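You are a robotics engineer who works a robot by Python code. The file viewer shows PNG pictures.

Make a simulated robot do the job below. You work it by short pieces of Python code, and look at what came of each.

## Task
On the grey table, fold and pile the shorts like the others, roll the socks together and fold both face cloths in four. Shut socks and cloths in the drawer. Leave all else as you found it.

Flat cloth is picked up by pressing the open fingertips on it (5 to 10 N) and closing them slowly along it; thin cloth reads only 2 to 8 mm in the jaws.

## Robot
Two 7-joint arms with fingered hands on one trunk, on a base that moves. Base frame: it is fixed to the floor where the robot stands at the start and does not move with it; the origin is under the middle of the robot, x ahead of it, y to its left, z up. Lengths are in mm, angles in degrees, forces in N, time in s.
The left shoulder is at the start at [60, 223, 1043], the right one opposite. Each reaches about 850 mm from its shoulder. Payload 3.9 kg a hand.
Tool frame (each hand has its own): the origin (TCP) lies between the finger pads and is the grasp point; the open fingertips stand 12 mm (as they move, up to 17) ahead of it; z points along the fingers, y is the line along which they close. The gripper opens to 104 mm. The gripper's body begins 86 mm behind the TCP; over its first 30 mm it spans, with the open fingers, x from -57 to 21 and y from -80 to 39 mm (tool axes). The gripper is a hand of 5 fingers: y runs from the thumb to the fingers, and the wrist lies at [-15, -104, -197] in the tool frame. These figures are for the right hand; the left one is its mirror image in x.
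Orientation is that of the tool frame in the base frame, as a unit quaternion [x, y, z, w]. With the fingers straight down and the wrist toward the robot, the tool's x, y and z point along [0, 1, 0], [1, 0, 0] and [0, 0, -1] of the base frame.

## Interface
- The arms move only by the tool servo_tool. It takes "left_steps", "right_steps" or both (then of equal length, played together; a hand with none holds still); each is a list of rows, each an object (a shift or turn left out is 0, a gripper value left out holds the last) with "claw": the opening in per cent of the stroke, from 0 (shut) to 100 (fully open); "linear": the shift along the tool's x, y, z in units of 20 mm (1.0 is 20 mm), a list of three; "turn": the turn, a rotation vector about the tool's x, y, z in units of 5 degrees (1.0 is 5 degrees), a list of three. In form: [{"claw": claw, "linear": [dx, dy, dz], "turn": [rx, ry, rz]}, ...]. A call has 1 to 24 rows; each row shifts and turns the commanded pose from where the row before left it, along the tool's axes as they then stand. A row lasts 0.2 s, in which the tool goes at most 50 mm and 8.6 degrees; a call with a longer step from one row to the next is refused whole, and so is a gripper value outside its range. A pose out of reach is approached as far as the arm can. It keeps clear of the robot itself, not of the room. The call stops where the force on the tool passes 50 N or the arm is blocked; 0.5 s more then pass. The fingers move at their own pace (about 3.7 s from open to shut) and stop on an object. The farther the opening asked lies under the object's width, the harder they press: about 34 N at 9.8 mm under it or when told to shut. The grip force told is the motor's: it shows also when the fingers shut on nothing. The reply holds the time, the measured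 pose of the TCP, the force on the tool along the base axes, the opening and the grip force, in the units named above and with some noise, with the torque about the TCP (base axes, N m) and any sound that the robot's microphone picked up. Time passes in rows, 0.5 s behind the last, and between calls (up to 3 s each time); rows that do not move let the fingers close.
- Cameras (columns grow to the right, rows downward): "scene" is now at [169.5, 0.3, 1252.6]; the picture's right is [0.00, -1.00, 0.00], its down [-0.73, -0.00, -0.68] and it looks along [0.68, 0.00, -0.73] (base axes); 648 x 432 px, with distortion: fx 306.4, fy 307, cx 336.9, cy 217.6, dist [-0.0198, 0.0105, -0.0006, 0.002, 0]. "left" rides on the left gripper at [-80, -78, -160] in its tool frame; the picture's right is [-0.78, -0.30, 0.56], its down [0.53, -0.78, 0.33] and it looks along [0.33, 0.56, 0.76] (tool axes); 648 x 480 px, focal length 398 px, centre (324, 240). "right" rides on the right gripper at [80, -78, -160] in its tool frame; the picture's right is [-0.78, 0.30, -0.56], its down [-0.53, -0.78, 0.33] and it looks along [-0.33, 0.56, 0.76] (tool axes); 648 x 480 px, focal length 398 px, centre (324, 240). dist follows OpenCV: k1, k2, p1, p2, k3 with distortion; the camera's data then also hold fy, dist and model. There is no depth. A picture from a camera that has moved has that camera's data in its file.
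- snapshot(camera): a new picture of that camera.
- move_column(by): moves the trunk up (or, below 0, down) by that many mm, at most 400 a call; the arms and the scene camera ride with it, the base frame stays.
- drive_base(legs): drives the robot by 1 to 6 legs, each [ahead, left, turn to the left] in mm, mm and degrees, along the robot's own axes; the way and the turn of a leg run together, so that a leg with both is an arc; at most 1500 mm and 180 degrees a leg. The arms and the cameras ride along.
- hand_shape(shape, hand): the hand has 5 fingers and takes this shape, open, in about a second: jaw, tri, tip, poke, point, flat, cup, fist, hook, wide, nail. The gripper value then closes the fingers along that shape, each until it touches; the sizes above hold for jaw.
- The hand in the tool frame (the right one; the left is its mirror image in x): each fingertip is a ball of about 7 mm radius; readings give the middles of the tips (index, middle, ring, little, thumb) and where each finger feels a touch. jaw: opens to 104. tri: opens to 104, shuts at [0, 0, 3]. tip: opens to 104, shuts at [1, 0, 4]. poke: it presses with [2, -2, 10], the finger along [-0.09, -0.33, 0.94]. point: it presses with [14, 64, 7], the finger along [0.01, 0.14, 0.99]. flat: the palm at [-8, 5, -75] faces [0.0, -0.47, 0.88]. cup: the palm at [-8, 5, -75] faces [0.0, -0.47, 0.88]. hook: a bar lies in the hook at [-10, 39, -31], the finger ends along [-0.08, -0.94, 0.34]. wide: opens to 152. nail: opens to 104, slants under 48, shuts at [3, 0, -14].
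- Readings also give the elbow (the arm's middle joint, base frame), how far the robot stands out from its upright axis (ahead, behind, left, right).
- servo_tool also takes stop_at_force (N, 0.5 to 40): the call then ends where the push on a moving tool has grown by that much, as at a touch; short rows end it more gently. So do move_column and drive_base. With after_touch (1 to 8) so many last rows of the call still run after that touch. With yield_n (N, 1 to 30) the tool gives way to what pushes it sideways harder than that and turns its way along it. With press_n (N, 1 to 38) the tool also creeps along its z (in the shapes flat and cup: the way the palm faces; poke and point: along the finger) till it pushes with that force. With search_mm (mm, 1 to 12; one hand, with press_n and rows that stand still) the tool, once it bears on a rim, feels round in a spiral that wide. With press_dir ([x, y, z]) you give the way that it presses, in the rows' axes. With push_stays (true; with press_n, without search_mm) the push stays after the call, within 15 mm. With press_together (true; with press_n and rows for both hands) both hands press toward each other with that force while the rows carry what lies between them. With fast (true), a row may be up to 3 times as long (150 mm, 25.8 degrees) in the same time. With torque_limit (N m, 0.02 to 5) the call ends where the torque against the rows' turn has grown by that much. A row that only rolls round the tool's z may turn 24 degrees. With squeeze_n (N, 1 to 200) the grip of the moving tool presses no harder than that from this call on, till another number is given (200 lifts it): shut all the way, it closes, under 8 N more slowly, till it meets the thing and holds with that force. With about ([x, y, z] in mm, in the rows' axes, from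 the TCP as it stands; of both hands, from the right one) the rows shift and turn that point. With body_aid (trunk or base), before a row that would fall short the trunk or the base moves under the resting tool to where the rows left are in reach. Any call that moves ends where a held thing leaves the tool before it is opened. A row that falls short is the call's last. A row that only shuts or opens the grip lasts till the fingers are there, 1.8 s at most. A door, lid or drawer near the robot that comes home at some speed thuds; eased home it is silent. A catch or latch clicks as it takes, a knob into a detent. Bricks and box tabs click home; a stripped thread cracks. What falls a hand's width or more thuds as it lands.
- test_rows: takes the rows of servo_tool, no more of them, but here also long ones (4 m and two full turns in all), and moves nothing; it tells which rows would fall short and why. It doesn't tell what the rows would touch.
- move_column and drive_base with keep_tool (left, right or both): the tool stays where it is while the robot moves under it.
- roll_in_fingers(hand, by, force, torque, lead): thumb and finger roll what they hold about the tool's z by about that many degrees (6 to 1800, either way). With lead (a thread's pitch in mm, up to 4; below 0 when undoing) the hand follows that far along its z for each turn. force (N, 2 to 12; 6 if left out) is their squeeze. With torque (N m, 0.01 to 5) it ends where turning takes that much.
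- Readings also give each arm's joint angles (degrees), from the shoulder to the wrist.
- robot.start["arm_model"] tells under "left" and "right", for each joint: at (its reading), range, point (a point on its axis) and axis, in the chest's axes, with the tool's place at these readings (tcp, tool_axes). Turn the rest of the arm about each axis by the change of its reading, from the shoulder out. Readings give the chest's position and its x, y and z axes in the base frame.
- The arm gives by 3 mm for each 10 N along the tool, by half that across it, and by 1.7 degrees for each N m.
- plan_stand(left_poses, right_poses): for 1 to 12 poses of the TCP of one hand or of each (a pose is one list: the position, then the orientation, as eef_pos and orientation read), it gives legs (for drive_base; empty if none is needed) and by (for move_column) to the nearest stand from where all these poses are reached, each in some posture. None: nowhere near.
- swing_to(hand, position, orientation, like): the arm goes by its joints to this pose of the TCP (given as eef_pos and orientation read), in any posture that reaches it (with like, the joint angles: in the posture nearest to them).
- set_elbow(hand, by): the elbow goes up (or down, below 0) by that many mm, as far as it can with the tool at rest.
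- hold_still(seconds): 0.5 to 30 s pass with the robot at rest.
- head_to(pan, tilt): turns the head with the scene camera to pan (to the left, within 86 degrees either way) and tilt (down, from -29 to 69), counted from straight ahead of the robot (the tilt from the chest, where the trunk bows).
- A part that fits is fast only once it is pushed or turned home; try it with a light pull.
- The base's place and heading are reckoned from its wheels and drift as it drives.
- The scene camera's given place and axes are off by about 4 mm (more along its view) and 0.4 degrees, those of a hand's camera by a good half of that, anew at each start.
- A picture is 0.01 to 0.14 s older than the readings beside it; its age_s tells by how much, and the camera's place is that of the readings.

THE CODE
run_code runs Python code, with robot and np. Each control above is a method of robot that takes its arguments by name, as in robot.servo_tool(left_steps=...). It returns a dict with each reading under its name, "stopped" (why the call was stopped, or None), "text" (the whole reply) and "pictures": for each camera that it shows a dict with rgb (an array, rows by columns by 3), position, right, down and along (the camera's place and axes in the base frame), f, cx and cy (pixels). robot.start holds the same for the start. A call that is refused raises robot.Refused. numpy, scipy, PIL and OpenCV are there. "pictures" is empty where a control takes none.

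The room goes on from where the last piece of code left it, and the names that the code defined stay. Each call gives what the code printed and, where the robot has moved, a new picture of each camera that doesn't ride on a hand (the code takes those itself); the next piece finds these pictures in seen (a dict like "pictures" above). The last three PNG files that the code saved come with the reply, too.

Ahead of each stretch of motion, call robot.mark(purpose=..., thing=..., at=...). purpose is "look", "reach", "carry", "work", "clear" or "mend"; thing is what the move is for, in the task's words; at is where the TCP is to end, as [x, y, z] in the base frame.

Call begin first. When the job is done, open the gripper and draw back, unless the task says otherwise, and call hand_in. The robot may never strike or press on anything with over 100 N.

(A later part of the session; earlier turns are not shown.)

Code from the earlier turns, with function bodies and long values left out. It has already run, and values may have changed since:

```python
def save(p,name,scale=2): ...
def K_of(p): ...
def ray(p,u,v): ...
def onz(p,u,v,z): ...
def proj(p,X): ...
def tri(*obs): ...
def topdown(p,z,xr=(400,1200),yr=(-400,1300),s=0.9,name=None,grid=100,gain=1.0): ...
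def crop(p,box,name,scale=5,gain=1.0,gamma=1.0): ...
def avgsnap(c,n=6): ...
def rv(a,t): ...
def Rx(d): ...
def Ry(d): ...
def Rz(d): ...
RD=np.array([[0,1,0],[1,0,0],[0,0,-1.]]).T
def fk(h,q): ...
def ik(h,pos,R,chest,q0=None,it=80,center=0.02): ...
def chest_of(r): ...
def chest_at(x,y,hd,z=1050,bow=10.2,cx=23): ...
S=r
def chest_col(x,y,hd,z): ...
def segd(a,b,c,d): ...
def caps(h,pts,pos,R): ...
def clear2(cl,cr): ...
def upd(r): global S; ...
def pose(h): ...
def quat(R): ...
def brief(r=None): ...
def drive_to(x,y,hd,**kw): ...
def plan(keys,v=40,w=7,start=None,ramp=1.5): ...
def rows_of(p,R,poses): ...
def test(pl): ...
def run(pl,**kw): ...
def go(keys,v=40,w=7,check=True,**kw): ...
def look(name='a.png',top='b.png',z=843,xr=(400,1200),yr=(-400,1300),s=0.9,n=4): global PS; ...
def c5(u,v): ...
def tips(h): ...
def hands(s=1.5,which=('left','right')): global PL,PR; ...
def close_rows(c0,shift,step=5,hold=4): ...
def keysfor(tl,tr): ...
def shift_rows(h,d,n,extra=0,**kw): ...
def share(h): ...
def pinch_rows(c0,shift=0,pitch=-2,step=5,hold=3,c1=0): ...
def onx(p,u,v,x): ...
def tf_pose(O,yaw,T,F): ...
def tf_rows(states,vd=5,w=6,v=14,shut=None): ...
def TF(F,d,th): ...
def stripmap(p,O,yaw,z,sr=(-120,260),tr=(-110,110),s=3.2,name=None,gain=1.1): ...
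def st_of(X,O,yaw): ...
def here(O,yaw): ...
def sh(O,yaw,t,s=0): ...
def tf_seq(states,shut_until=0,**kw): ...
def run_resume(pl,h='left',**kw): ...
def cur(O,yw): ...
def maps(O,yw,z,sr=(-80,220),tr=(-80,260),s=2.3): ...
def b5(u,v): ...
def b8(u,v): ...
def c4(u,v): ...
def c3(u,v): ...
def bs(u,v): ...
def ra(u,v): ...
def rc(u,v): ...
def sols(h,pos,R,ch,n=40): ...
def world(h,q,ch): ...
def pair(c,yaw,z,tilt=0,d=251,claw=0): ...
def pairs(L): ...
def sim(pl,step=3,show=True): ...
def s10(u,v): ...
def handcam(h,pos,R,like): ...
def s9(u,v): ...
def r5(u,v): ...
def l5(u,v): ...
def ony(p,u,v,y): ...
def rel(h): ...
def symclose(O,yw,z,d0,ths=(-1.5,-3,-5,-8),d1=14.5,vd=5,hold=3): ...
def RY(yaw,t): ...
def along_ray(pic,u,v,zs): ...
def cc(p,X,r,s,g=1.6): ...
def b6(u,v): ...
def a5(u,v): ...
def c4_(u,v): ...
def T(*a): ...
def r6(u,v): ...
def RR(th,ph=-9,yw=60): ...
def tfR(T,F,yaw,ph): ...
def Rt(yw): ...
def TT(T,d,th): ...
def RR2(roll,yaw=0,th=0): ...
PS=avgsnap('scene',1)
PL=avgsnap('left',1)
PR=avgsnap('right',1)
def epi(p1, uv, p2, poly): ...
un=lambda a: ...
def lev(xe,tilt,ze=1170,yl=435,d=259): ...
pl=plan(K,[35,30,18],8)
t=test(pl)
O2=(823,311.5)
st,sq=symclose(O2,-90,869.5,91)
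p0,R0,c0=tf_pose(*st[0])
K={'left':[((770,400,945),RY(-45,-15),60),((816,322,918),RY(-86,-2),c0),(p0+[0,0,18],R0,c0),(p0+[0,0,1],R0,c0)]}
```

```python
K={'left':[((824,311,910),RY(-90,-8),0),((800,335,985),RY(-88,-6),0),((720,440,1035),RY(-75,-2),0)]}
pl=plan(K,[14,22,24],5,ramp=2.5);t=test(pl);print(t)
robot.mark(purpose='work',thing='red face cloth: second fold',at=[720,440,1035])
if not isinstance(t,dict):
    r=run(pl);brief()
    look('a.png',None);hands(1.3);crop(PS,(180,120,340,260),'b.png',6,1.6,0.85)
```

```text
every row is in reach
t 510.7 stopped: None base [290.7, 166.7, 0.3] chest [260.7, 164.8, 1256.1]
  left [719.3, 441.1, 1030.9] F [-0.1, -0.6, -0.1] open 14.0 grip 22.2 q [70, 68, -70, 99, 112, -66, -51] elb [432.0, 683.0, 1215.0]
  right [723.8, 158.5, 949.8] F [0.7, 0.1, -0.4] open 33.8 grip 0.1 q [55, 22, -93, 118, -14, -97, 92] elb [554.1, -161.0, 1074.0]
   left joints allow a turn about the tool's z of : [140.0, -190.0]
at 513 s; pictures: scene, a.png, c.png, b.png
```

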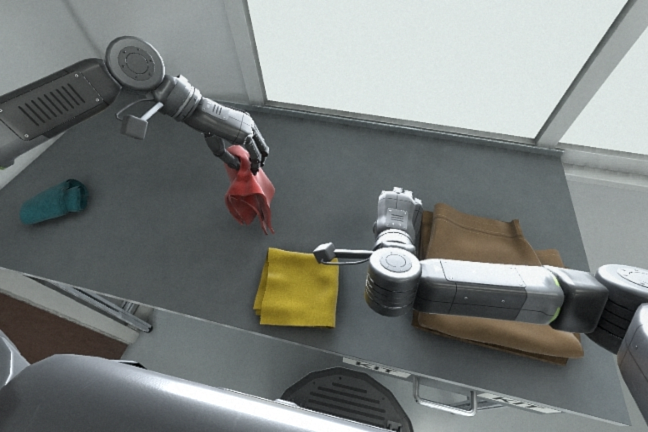

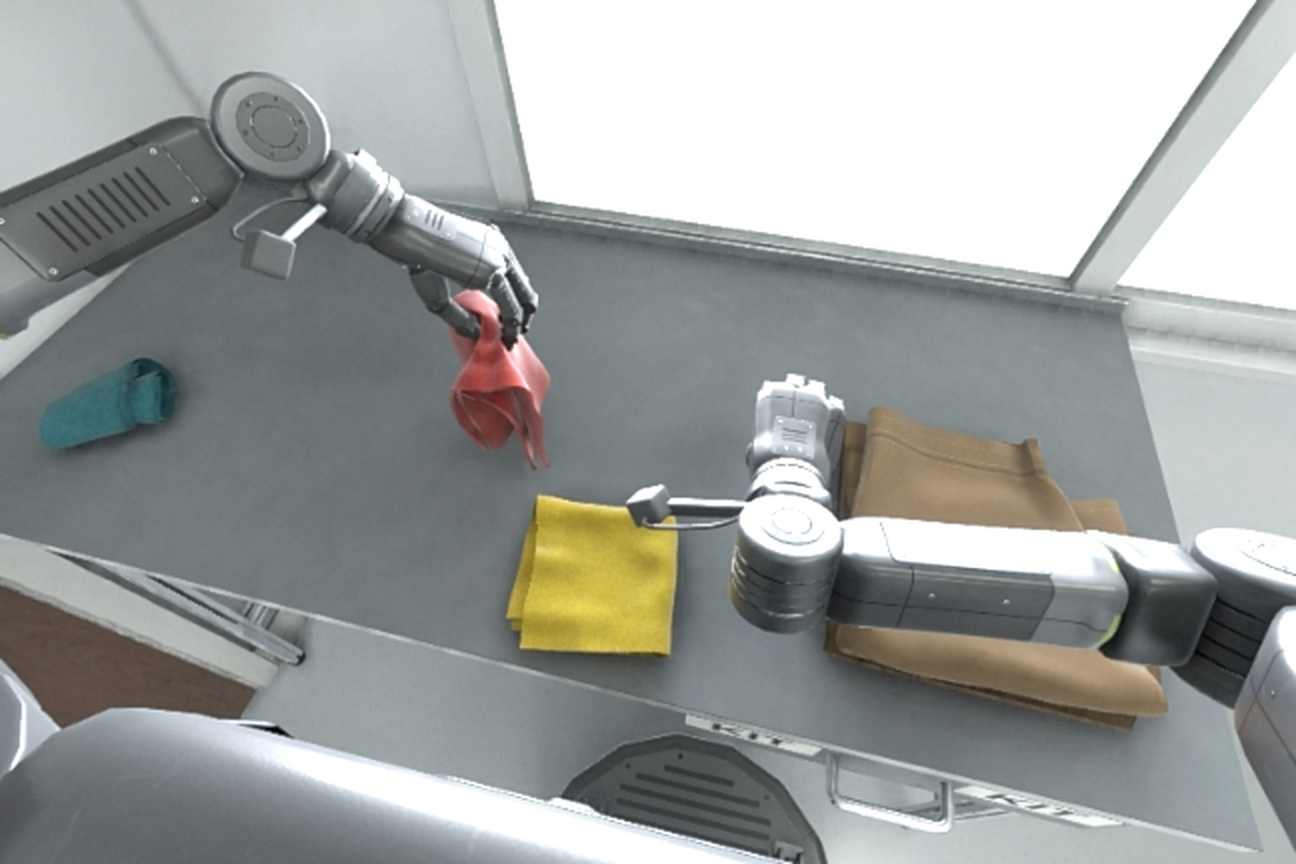

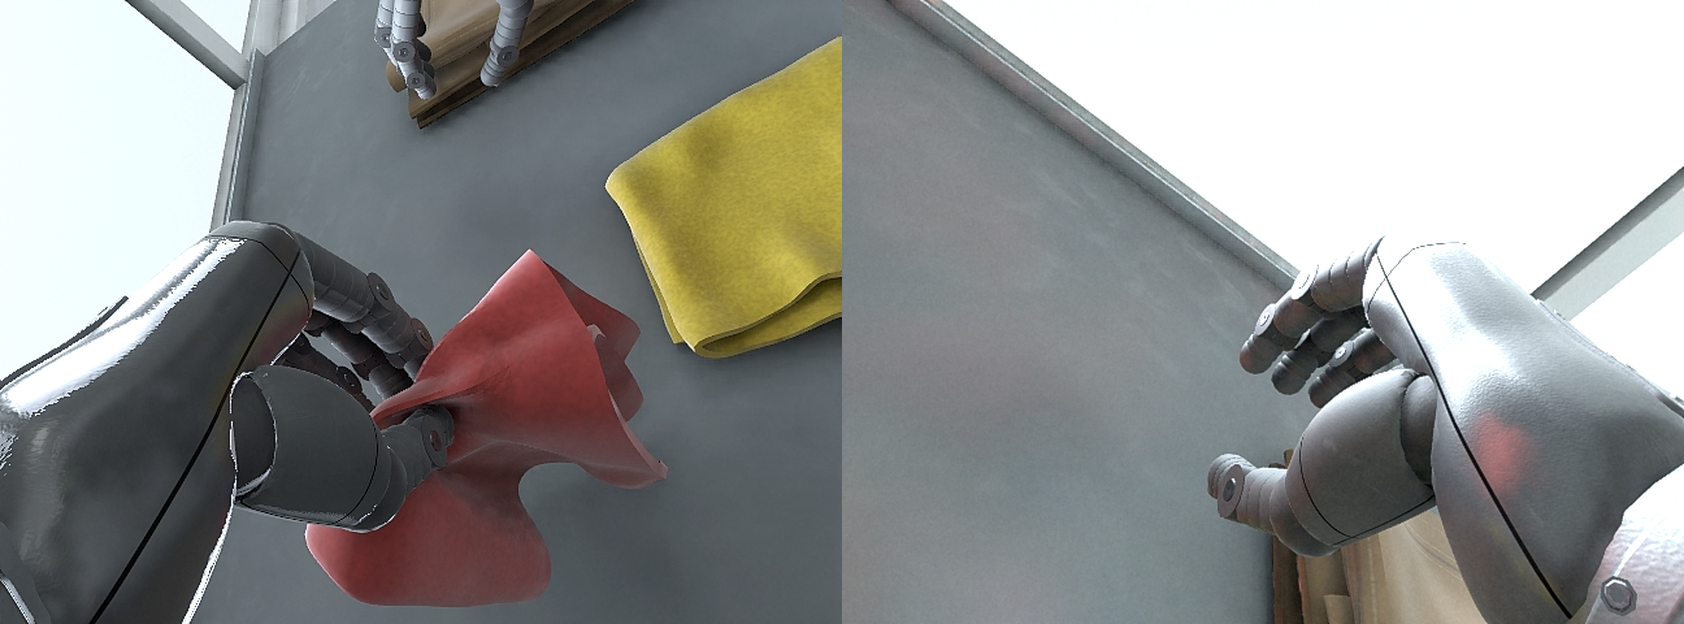

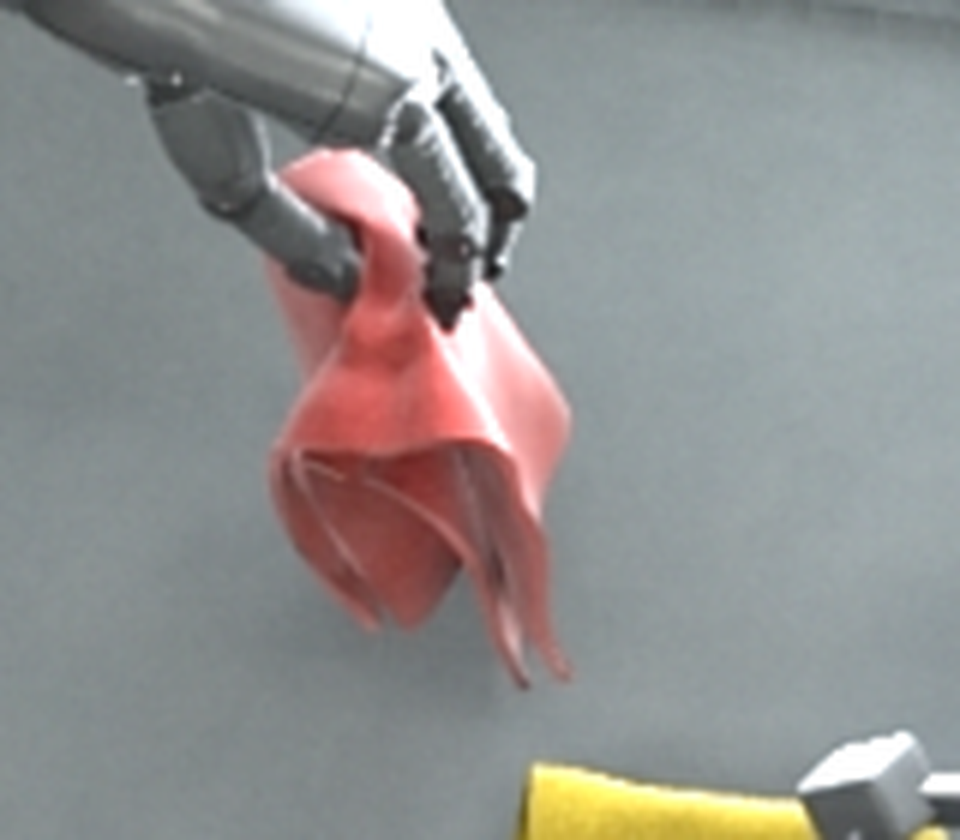

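```python
p,R=pose('left')
def sc(x,y): return (PS,180+x/6-.4,120+y/6-.4)
def lc(x,y): return (PL,x/1.3-.2,y/1.3-.2)
for nm,a,b in [('Fouter',sc(570,680),lc(641,330)),('Finner',sc(525,685),lc(643,400)),('archR',sc(495,448),lc(530,250)),('archL',sc(280,455),lc(665,470))]:
    X,e=tri(a,b);print(nm,X,e,'rel',(Rz(75)@(X-p)).round())
for nm,a in [('T1',sc(375,628)),('T2',sc(410,627)),('farF',sc(568,420))]:
    print(nm,[((Rz(75)@(onz(*a,z)-p)).round().tolist(),round(np.linalg.norm(onz(*a,z)-p)),(proj(PL,onz(*a,z))[0]*1.3).round().tolist()) for z in (890,905,920,935)])
crop(PL,(220,170,540,480),'c.png',3.4,1.4,0.8);crop(PS,(215,135,295,245),'b.png',9,1.5,0.8)
```

```text
Fouter [657.9 382.3 906.8] [1.2, 1.2] rel [  41.  -75. -124.]
Finner [671.8 410.5 872.3] [0.8, 0.8] rel [  17.  -54. -159.]
archR [ 670.1  388.2 1023.3] [2.1, 2.1] rel [ 38. -61.  -8.]
archL [ 656.3  467.1 1003.9] [8.7, 8.7] rel [-41. -54. -27.]
T1 [([-36.0, -37.0, -141.0], 150, [656.0, 497.0]), ([-31.0, -47.0, -126.0], 138, [663.0, 475.0]), ([-26.0, -57.0, -111.0], 127, [671.0, 451.0]), ([-20.0, -67.0, -96.0], 119, [680.0, 425.0])]
T2 [([-23.0, -37.0, -141.0], 147, [643.0, 472.0]), ([-18.0, -47.0, -126.0], 136, [650.0, 451.0]), ([-13.0, -57.0, -111.0], 126, [657.0, 427.0]), ([-9.0, -68.0, -96.0], 118, [665.0, 401.0])]
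farF [([29.0, 60.0, -141.0], 156, [463.0, 461.0]), ([32.0, 47.0, -126.0], 138, [465.0, 443.0]), ([36.0, 35.0, -111.0], 121, [468.0, 424.0]), ([39.0, 22.0, -96.0], 106, [472.0, 403.0])]
at 513 s; pictures: c.png, b.png
```

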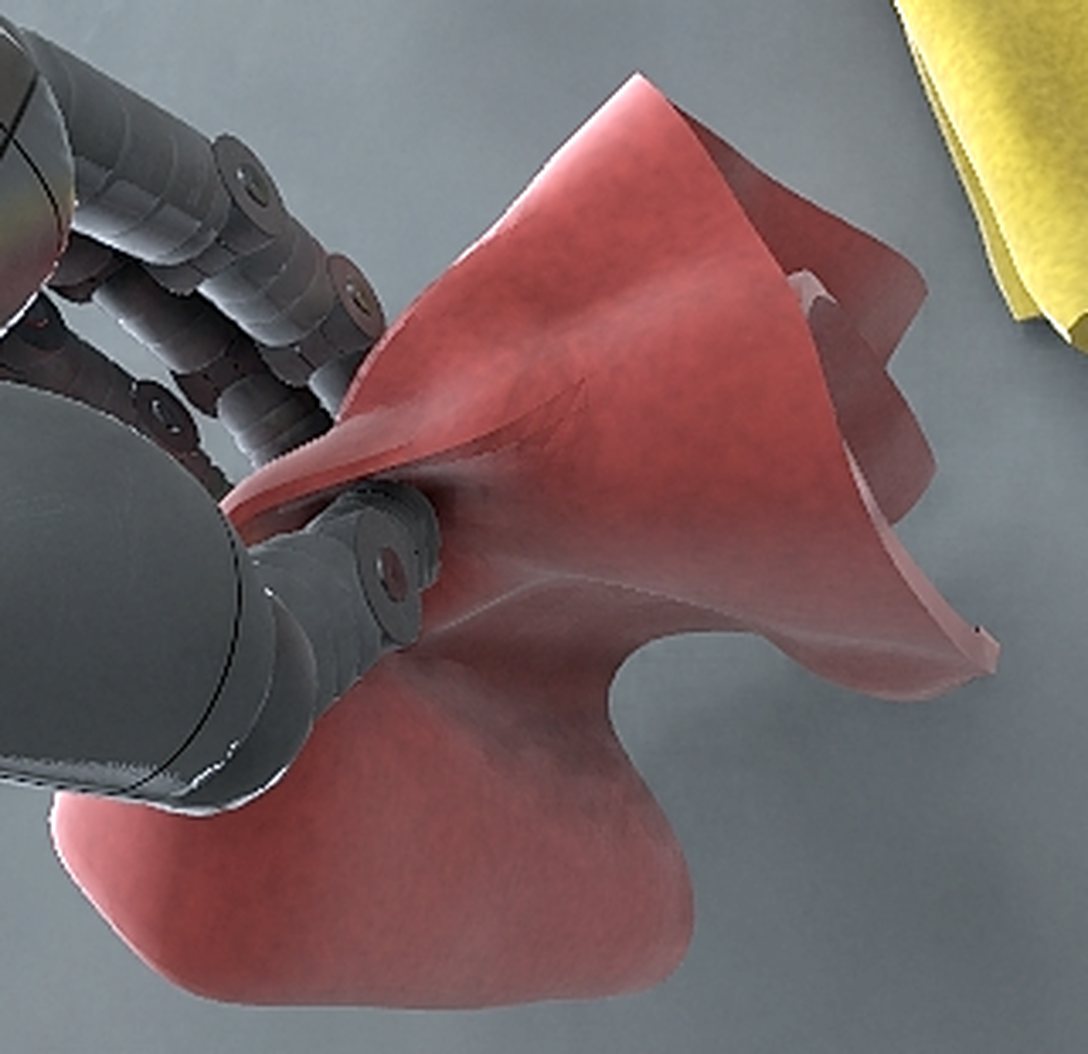

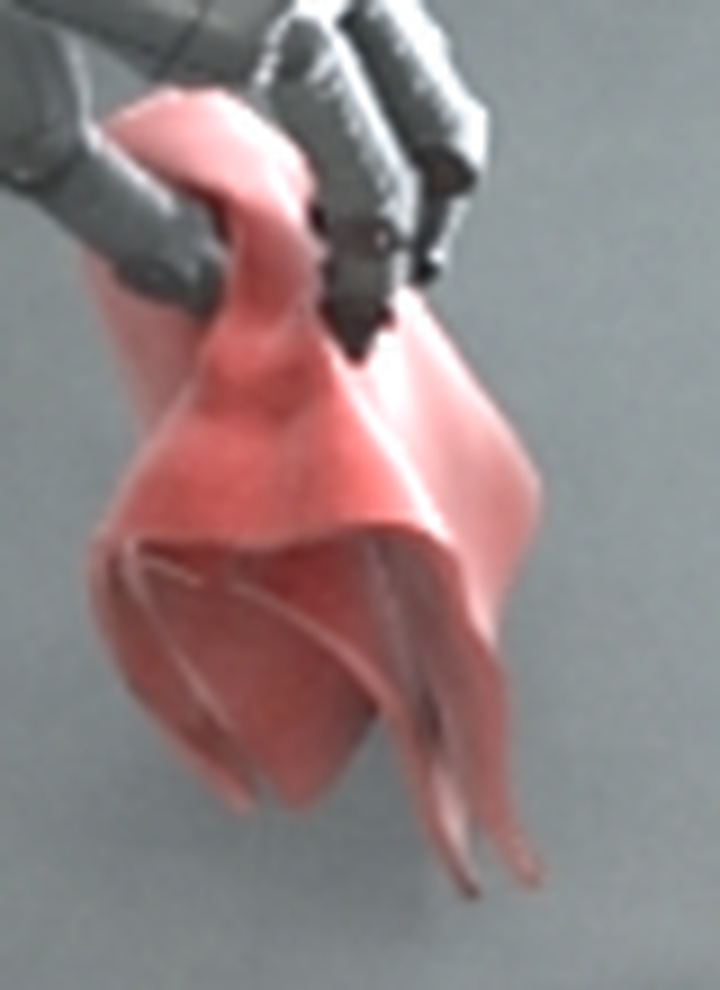

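```python
K={'left':[((735,505,1033),RY(-38,-8),0),((705,545,1024),RY(-4,-16),0),((640,548,993),RY(0,-24),0),((575,548,948),RY(0,-32),0),((522,548,903),RY(0,-42),0),((488,548,881),RY(0,-50),0)]}
pl=plan(K,[24,22,18,18,18,16],6,ramp=2);t=test(pl);print(t,len(pl['left']));sim(pl,3)
```

```text
every row is in reach 29
0 l e0 q[70, 68, -69, 99, 112, -66, -50] elb[430, 685, 1213] wr[704, 556, 1224] gap 176
3 l e0 q[67, 74, -68, 102, 108, -56, -39] elb[398, 698, 1220] wr[678, 584, 1221] gap 208
6 l e0 q[64, 81, -69, 107, 99, -44, -20] elb[363, 709, 1231] wr[644, 597, 1214] gap 233
9 l e0 q[61, 88, -70, 116, 77, -34, 10] elb[325, 715, 1247] wr[600, 594, 1203] gap 220
12 l e0 q[58, 94, -73, 126, 40, -34, 55] elb[297, 716, 1261] wr[553, 572, 1186] gap 196
15 l e0 q[56, 101, -86, 134, 1, -32, 89] elb[260, 713, 1282] wr[488, 566, 1147] gap 184
18 l e0 q[58, 105, -105, 137, -36, -37, 116] elb[237, 709, 1286] wr[428, 563, 1102] gap 191
21 l e0 q[53, 103, -118, 135, -65, -50, 135] elb[245, 711, 1283] wr[374, 563, 1051] gap 216
24 l e0 q[38, 93, -122, 126, -81, -74, 144] elb[288, 716, 1249] wr[320, 563, 989] gap 256
27 l e0 q[22, 82, -118, 116, -88, -94, 147] elb[310, 710, 1195] wr[274, 563, 933] gap 275
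28 l e0 q[18, 82, -115, 115, -89, -95, 147] elb[308, 709, 1190] wr[270, 563, 928] gap 275
at 513 s; pictures: scene
```

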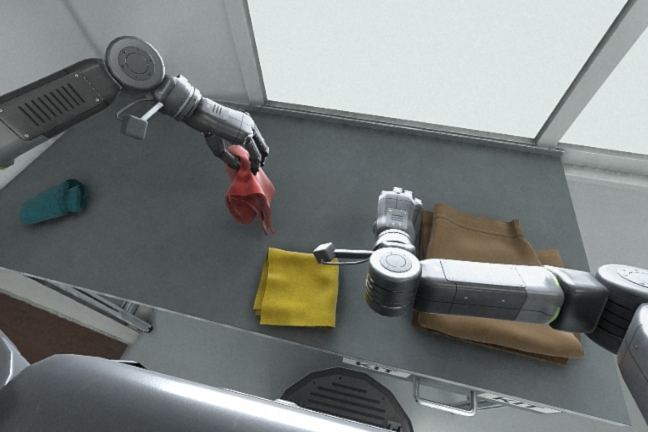

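```python
K={'left':[((738,512,1033),RY(-38,-8),0),((710,560,1024),RY(-4,-15),0),((645,565,993),RY(0,-22),0),((580,565,948),RY(0,-29),0),((526,565,903),RY(0,-38),0),((492,565,882),RY(0,-45),0)]}
pl=plan(K,[24,22,18,18,18,16],6,ramp=2);t=test(pl);print(t,len(pl['left']))
robot.mark(purpose='work',thing='red face cloth: second fold',at=[492,565,882])
if not isinstance(t,dict):
    r=run(pl);brief()
    look('a.png','b.png',862,(420,740),(330,720),2.6);hands(1.5,('left',))
```

```text
every row is in reach 29
t 520.7 stopped: None base [290.7, 166.7, 0.3] chest [259.1, 165.0, 1255.7]
  left [491.8, 564.1, 881.7] F [0.2, -0.3, 2.9] open 9.0 grip 22.3 q [51, 84, -148, 117, -85, -91, 150] elb [319.0, 711.0, 1216.0]
  right [722.5, 158.5, 950.4] F [0.3, -0.1, -0.1] open 33.8 grip 0.0 q [55, 22, -93, 118, -14, -97, 92] elb [554.1, -161.0, 1074.0]
   left joints allow a turn about the tool's z of : [210.0, -40.0]
at 521 s; pictures: scene, a.png, b.png, c.png
```

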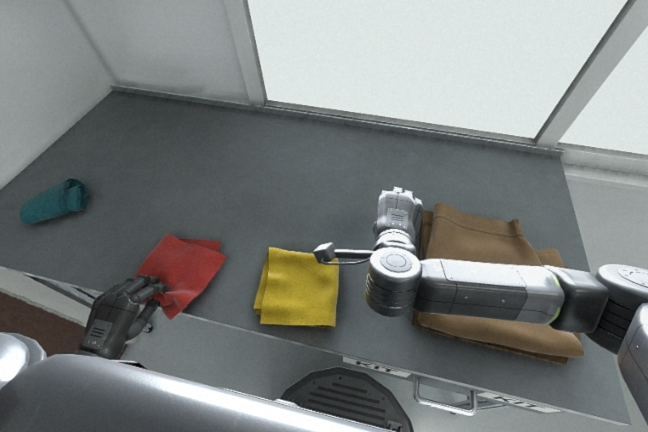

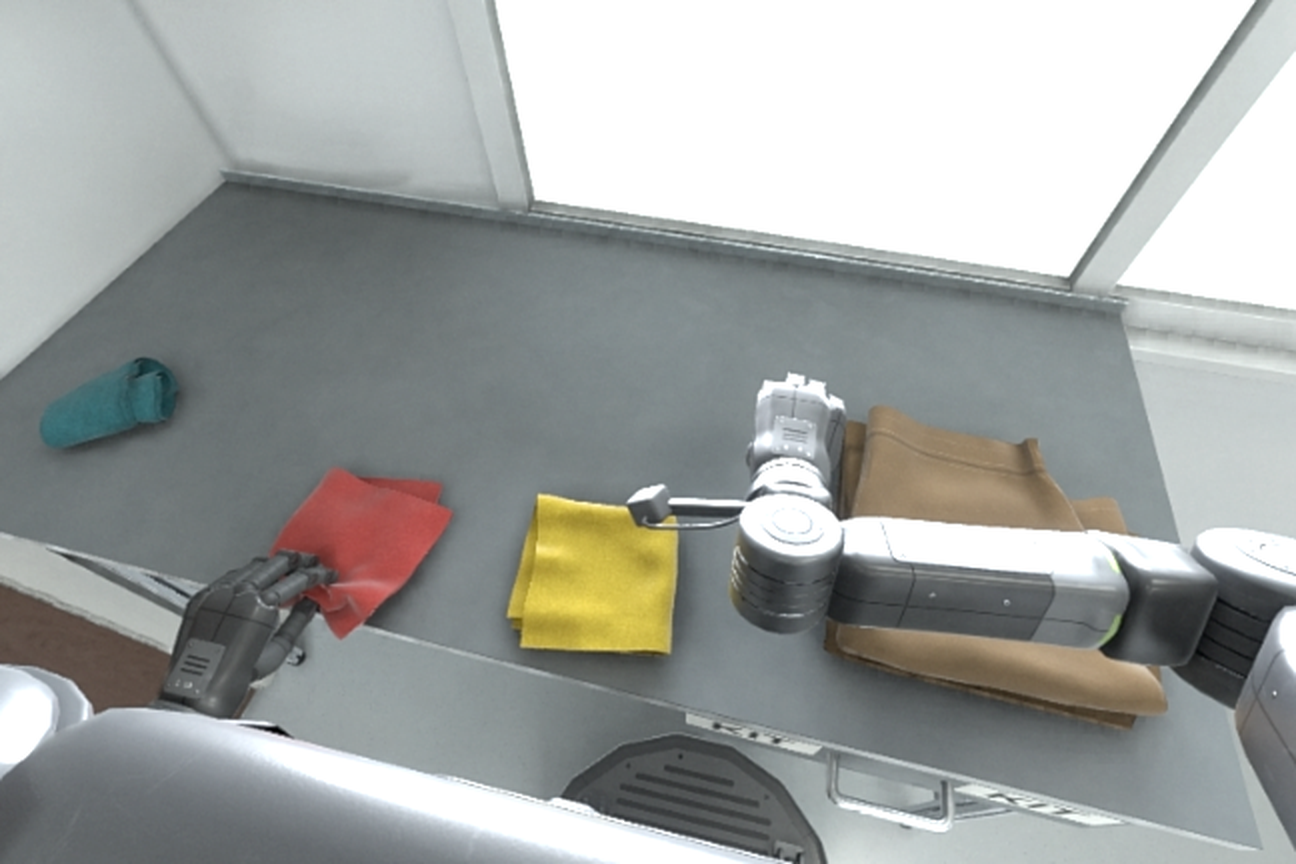

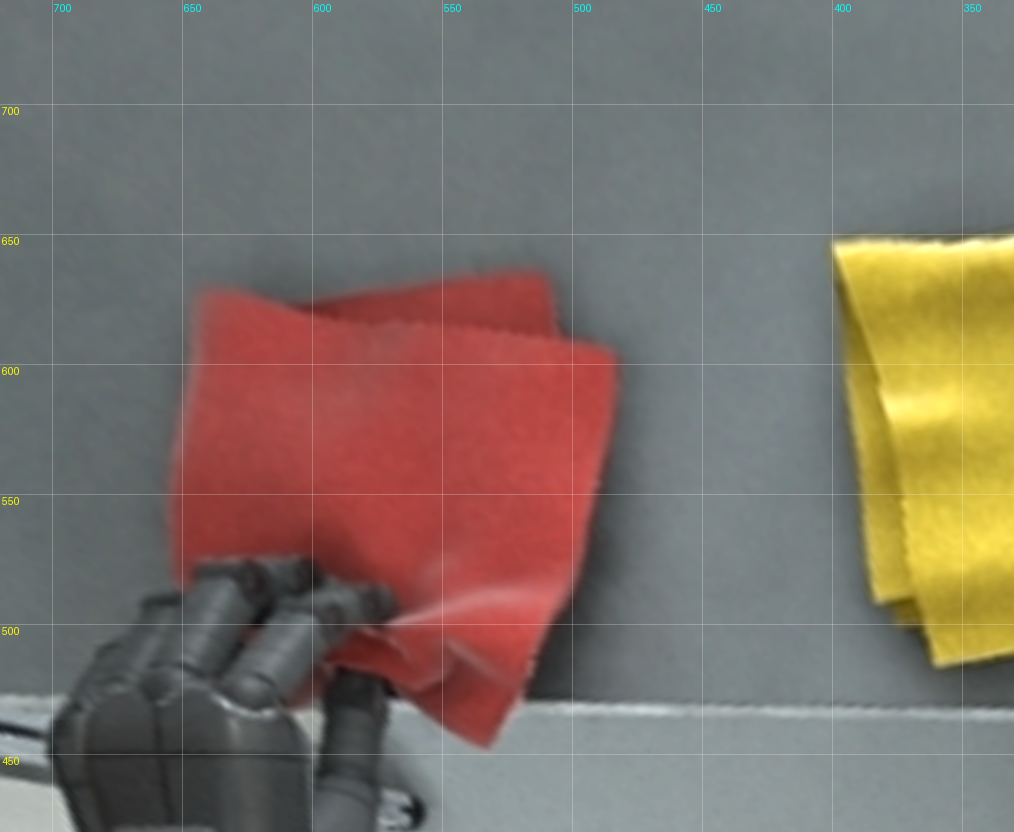

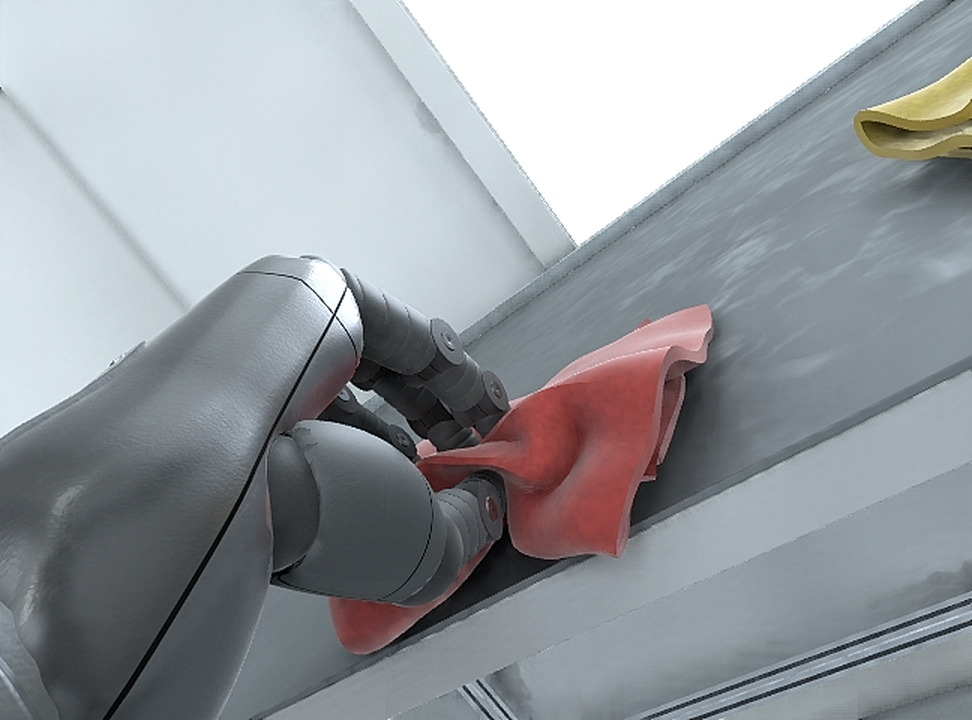

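```python
p,R=pose('left');print(tips('left').round())
rows=[]
for dx,dy,z,c in [(-1,0,883,16),(-4,0,885,24),(-9,0,887,32),(-17,0,888,38),(-28,2,889,40),(-40,6,891,40),(-50,14,897,40)]:
    rows.append((np.array([p[0]+dx,p[1]+dy,z]),R,c))
p2=plan({'left':[((440,620,925),RY(2,-38),45),((470,720,965),RY(10,-25),55)]},[20,30],6,start={'left':rows[-1][:2]},ramp=1.2)
pl={'left':rows+p2['left']};t=test(pl);print(t,len(pl['left']));sim(pl,3)
robot.mark(purpose='clear',thing='red face cloth',at=[470,720,965])
if not isinstance(t,dict):
    r=run_resume(pl);brief()
    look('a.png','b.png',862,(420,740),(330,720),2.6);hands(1.5,('left',))
```

```text
[[505. 557. 889.]
 [508. 575. 891.]
 [502. 592. 889.]
 [490. 606. 899.]
 [490. 569. 880.]]
{'left hand would fall short': 'row 14, 15 (row 14: joint 7 at its end (1 is at the shoulder); short by 26.0 mm and 3.0 degrees; another posture of the arm reaches the last pose; with body_aid the robot looks for a place from which the rows are in reach)'} 15
0 l e0 q[43, 86, -139, 117, -86, -89, 150] elb[309, 714, 1217] wr[277, 578, 948] gap 274
3 l e0 q[27, 87, -125, 118, -88, -90, 149] elb[299, 714, 1221] wr[261, 578, 953] gap 274
6 l e0 q[14, 89, -117, 117, -92, -95, 152] elb[291, 715, 1232] wr[228, 592, 962] gap 274
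9 l e0 q[9, 101, -110, 121, -91, -86, 159] elb[281, 713, 1296] wr[235, 623, 1010] gap 274
12 l e5 q[37, 120, -116, 123, -90, -53, 170] elb[199, 680, 1369] wr[270, 672, 1075] gap 274
14 l e26 q[69, 131, -124, 121, -94, -21, 170] elb[101, 645, 1316] wr[292, 687, 1084] gap 274
at 521 s; pictures: scene
```

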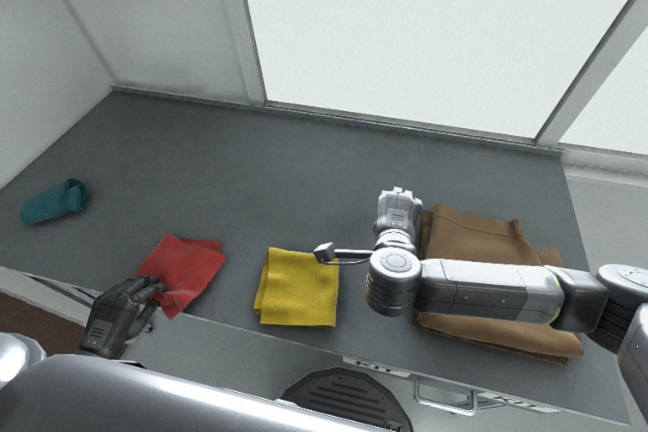

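```python
topdown(PS,868,(520,780),(820,1080),3.6,name='b.png',gain=1.7,grid=50);crop(PS,(5,160,105,240),'a.png',9,1.7,0.8)
for RS in (RY(32,-8),Rz(32)@Rx(10)@RD@Rx(-8)):
    GS=np.array([650,955,868.])
    p2=plan({'left':[((462,582,935),RY(0,-36),45),((570,620,975),RY(0,-18),55),((635,780,965),RY(15,-10),80),((645,925,935),RS,100),(GS,RS,100)]},[20,32,38,32,20],7,start={'left':rows[-1][:2]},ramp=1.2)
    pl={'left':rows+p2['left']};t=test(pl);print(t,len(pl['left']));sim(pl,3)
```

```text
every row is in reach 28
0 l e0 q[43, 86, -139, 117, -86, -89, 150] elb[309, 714, 1217] wr[277, 578, 948] gap 274
3 l e0 q[27, 87, -125, 118, -88, -90, 149] elb[299, 714, 1221] wr[261, 578, 953] gap 274
6 l e0 q[14, 89, -117, 117, -92, -95, 152] elb[291, 715, 1232] wr[228, 592, 962] gap 274
9 l e0 q[12, 105, -106, 130, -88, -75, 154] elb[274, 709, 1321] wr[266, 598, 1039] gap 274
12 l e0 q[18, 118, -82, 134, -65, -38, 153] elb[254, 687, 1385] wr[376, 622, 1115] gap 268
15 l e0 q[18, 114, -66, 118, -37, -16, 141] elb[266, 694, 1371] wr[460, 684, 1138] gap 274
18 l e0 q[8, 110, -54, 97, -21, -4, 134] elb[293, 702, 1351] wr[501, 767, 1140] gap 274
21 l e0 q[-9, 104, -40, 77, -11, 4, 131] elb[320, 709, 1321] wr[515, 839, 1129] gap 274
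24 l e0 q[-58, 100, 6, 57, -6, 10, 130] elb[355, 711, 1269] wr[528, 887, 1093] gap 274
27 l e63 q[-64, 110, -9, 56, 81, 15, 62] elb[399, 698, 1284] wr[526, 886, 1083] gap 274
every row is in reach 28
0 l e0 q[43, 86, -139, 117, -86, -89, 150] elb[309, 714, 1217] wr[277, 578, 948] gap 274
3 l e0 q[27, 87, -125, 118, -88, -90, 149] elb[299, 714, 1221] wr[261, 578, 953] gap 274
6 l e0 q[14, 89, -117, 117, -92, -95, 152] elb[291, 715, 1232] wr[228, 592, 962] gap 274
9 l e0 q[12, 105, -106, 130, -88, -75, 154] elb[274, 709, 1321] wr[266, 598, 1039] gap 274
12 l e0 q[18, 118, -82, 134, -65, -38, 153] elb[254, 687, 1385] wr[376, 622, 1115] gap 268
15 l e0 q[18, 114, -66, 118, -37, -16, 141] elb[266, 694, 1371] wr[460, 684, 1138] gap 274
18 l e0 q[6, 110, -53, 98, -20, -4, 133] elb[296, 701, 1354] wr[502, 765, 1141] gap 274
21 l e0 q[-19, 109, -35, 81, -7, -2, 128] elb[341, 702, 1340] wr[525, 822, 1130] gap 274
24 l e0 q[-54, 107, -8, 63, 3, -1, 125] elb[383, 702, 1295] wr[545, 860, 1093] gap 274
27 l e39 q[-64, 106, 2, 61, -43, -4, 170] elb[385, 703, 1277] wr[545, 859, 1072] gap 274
at 521 s; pictures: scene, b.png, a.png
```

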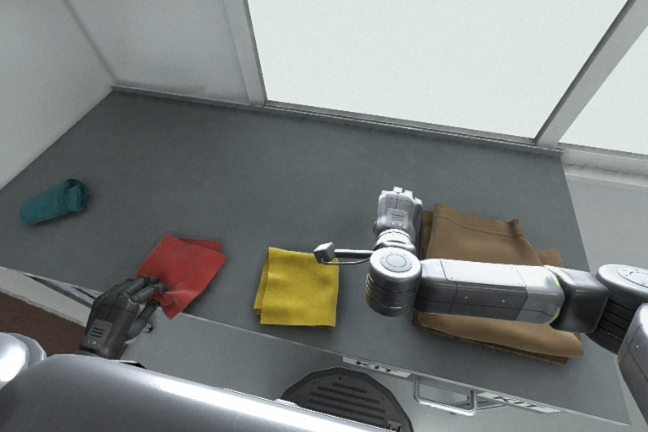

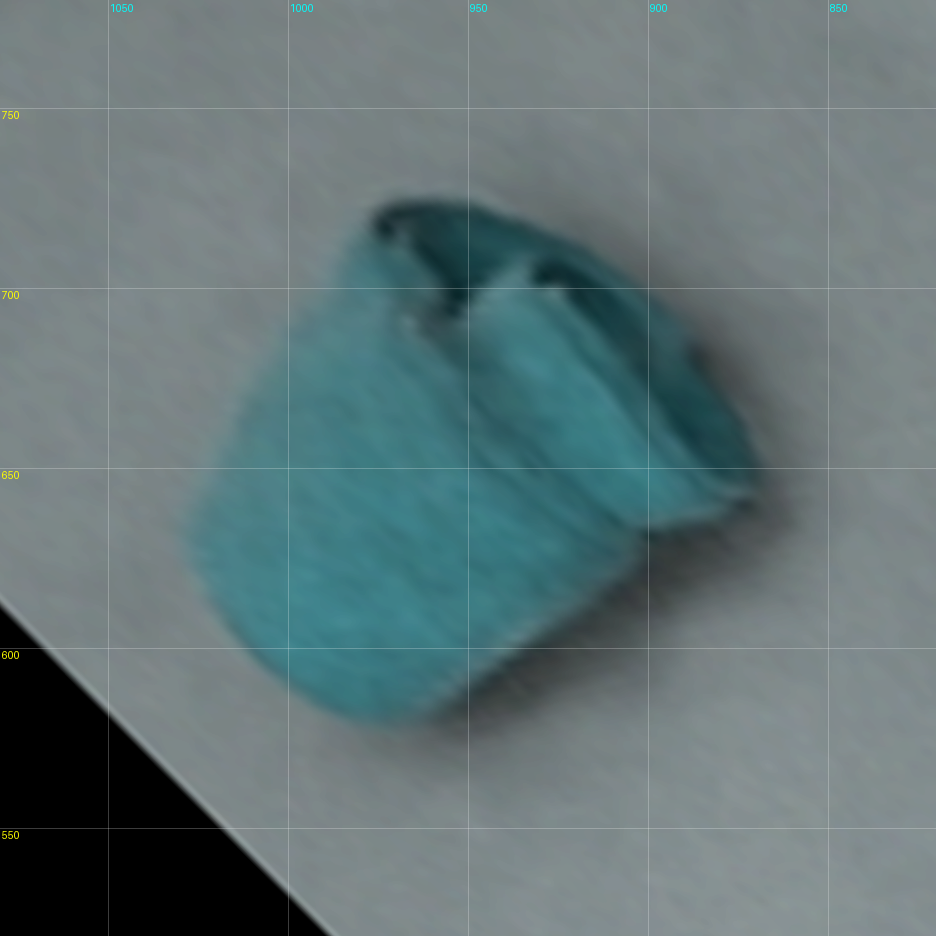

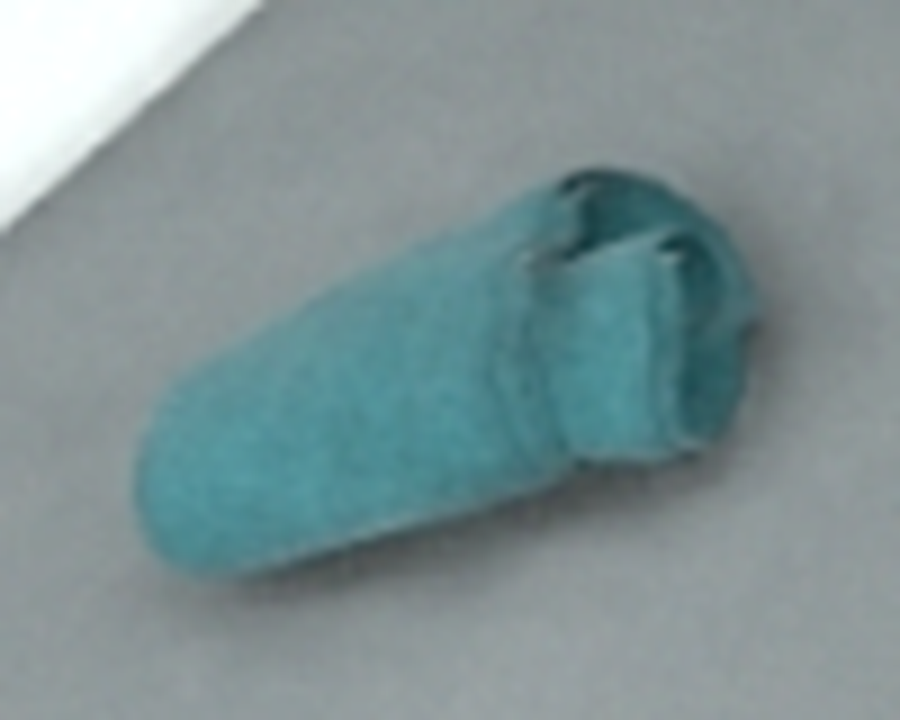

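```python
p2=plan({'left':[((462,578,935),RY(0,-36),45),((570,600,978),RY(0,-16),55),((660,690,985),RY(8,-6),70)]},[20,32,34],7,start={'left':rows[-1][:2]},ramp=1.2)
pl={'left':rows+p2['left']};t=test(pl);print(t,len(pl['left']))
robot.mark(purpose='clear',thing='red face cloth',at=[660,690,985])
if not isinstance(t,dict):
    r=run_resume(pl);brief()
    look('a.png','b.png',862,(420,740),(330,720),2.6);hands(1.5,('left',))
```

```text
every row is in reach 18
t 524.9 stopped: None base [290.7, 166.7, 0.3] chest [260.0, 165.1, 1255.8]
  left [661.6, 689.4, 985.1] F [-0.2, -0.4, 0.7] open 70.6 grip 0.0 q [-11, 120, -36, 111, -8, -8, 128] elb [343.0, 675.0, 1405.0]
  right [723.2, 158.5, 950.1] F [0.3, -0.1, -0.2] open 33.8 grip 0.1 q [55, 22, -94, 118, -14, -97, 92] elb [555.0, -161.0, 1075.0]
   left joints allow a turn about the tool's z of : [360.0, -190.0]
at 525 s; pictures: scene, a.png, b.png, c.png
```

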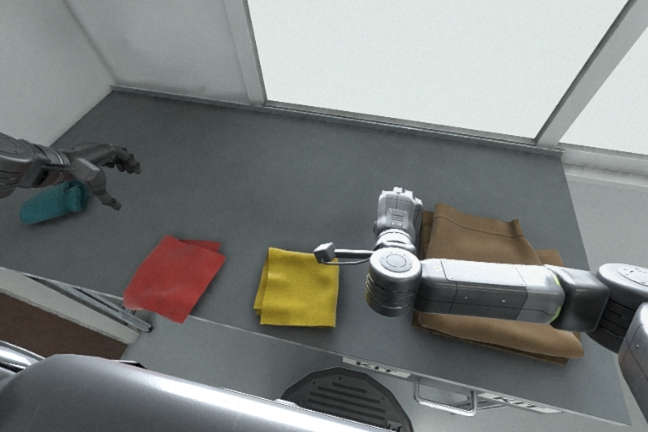

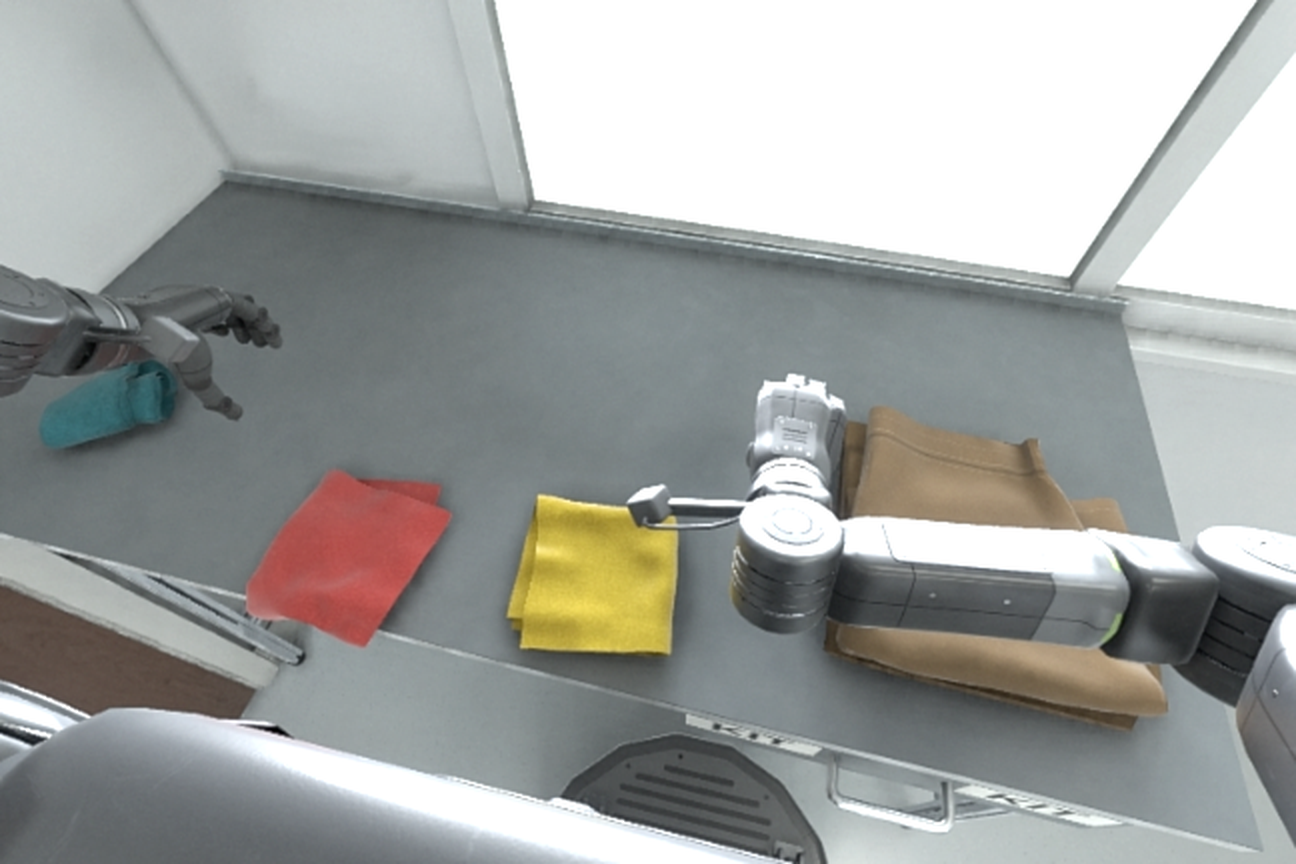

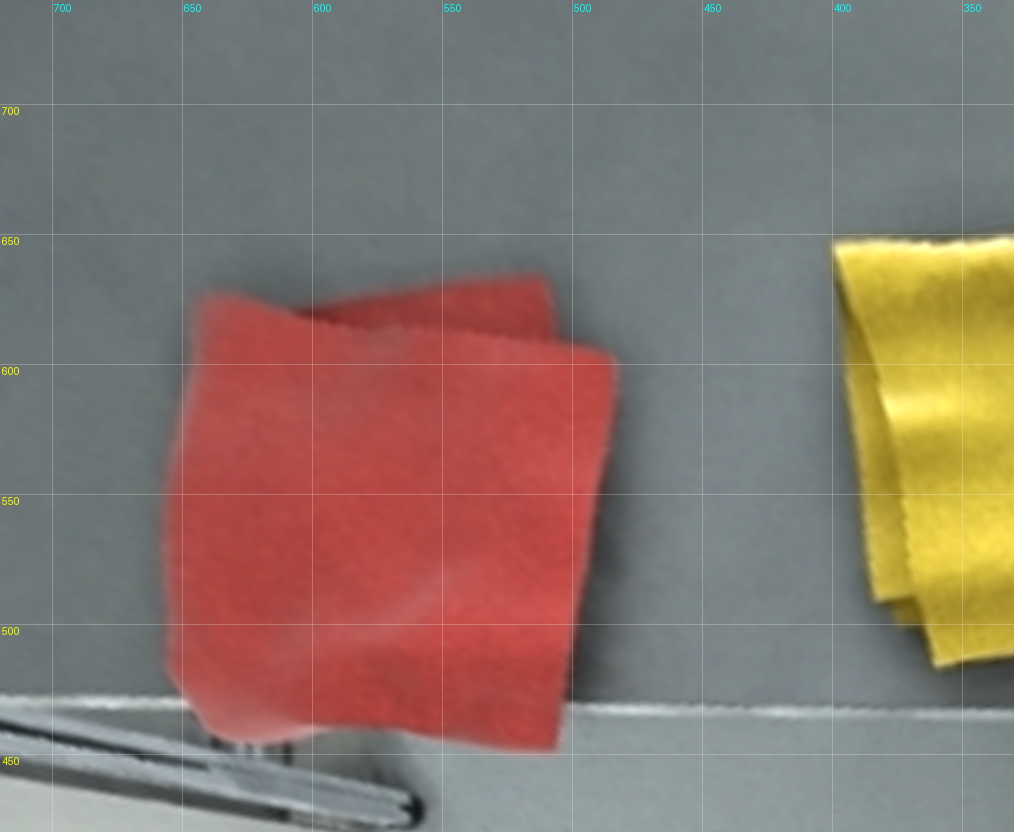

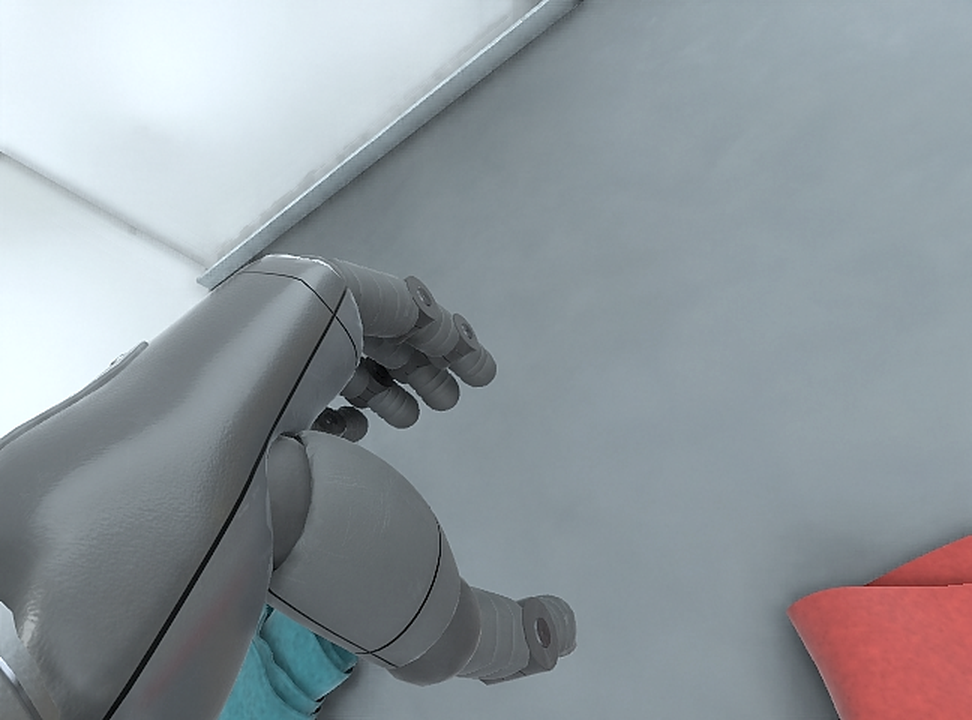

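```python
RS=Rz(34)@Rx(6)@RD@Rx(-4);PRE=np.array([648,938,935.])
ch=chest_of(S);q0=np.array(S['left_joint angles'])
for qi in ([40,70,-40,60,30,-50,60],[20,80,-30,60,20,-30,90],[0,90,-20,60,0,-20,110],[60,70,-70,60,40,-50,60],[-30,100,0,60,0,0,130]):
    q,e,_=ik('left',PRE,RS,ch,np.array(qi,float),center=0.0);p,R,pts=world('left',q,ch)
    q2,e2,_=ik('left',np.array([650,955,868.]),RS,ch,q,center=0.003)
    path=[world('left',q0+(q-q0)*f,ch)[0].round().astype(int).tolist() for f in (0.2,0.4,0.6,0.8)]
    print(q.round(),round(e),pts[3].round(),'|',q2.round(),round(e2),path)
```

```text
[ 20.  88. -45.  63.  83. -28.  15.] 0 [ 317.  715. 1238.] | [ 22.  76. -43.  47.  88. -26.   0.] 0 [[682, 775, 1002], [681, 850, 1005], [666, 905, 992], [651, 934, 966]]
[ 14.  88. -38.  63.  83. -28.  15.] 0 [ 316.  715. 1237.] | [ 18.  75. -36.  47.  84. -27.  -0.] 0 [[686, 771, 1002], [687, 845, 1005], [673, 901, 993], [656, 931, 967]]
[-52. 116. -21.  63.  38.   8. 105.] 0 [ 415.  686. 1325.] | [-64. 108.  -0.  58.  24.   4. 110.] 44 [[659, 744, 965], [657, 795, 949], [653, 845, 938], [650, 892, 933]]
[ 48.  89. -74.  63.  84. -27.  15.] 0 [ 318.  715. 1242.] | [ 43.  79. -76.  47. 101. -20.  -1.] 0 [[667, 790, 1005], [652, 870, 1003], [634, 920, 982], [630, 940, 955]]
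[-49. 113. -17.  63.   3.   7. 135.] 0 [ 399.  693. 1319.] | [-64. 108.  -0.  58.  24.   4. 110.] 44 [[668, 740, 969], [671, 790, 955], [669, 840, 944], [661, 889, 937]]
at 525 s; pictures: none, as the robot has not moved
```

```python
PRE=np.array([648,940,945.])
robot.mark(purpose='reach',thing='socks',at=[650,955,868])
r=upd(robot.swing_to(hand='left',position=PRE.tolist(),orientation=quat(RS),like=[20,88,-45,63,83,-28,15]));brief()
hands(1.5,('left',));PS=avgsnap('scene',3)
O11=(572.9,895.5);stripmap(PL,O11,32,868,(0,200),(-90,110),4.5,name='b.png',gain=1.5)
```

```text
t 527.8 stopped: None base [290.7, 166.7, 0.3] chest [259.8, 166.0, 1255.4]
  left [648.1, 940.5, 944.8] F [-0.2, -0.8, 0.3] open 70.6 grip 0.0 q [16, 90, -40, 63, 84, -28, 15] elb [315.0, 714.0, 1246.0]
  right [723.1, 158.5, 950.1] F [0.1, -0.4, -0.4] open 33.8 grip 0.1 q [55, 22, -94, 118, -14, -97, 92] elb [555.0, -162.0, 1075.0]
at 528 s; pictures: scene, c.png, b.png
```

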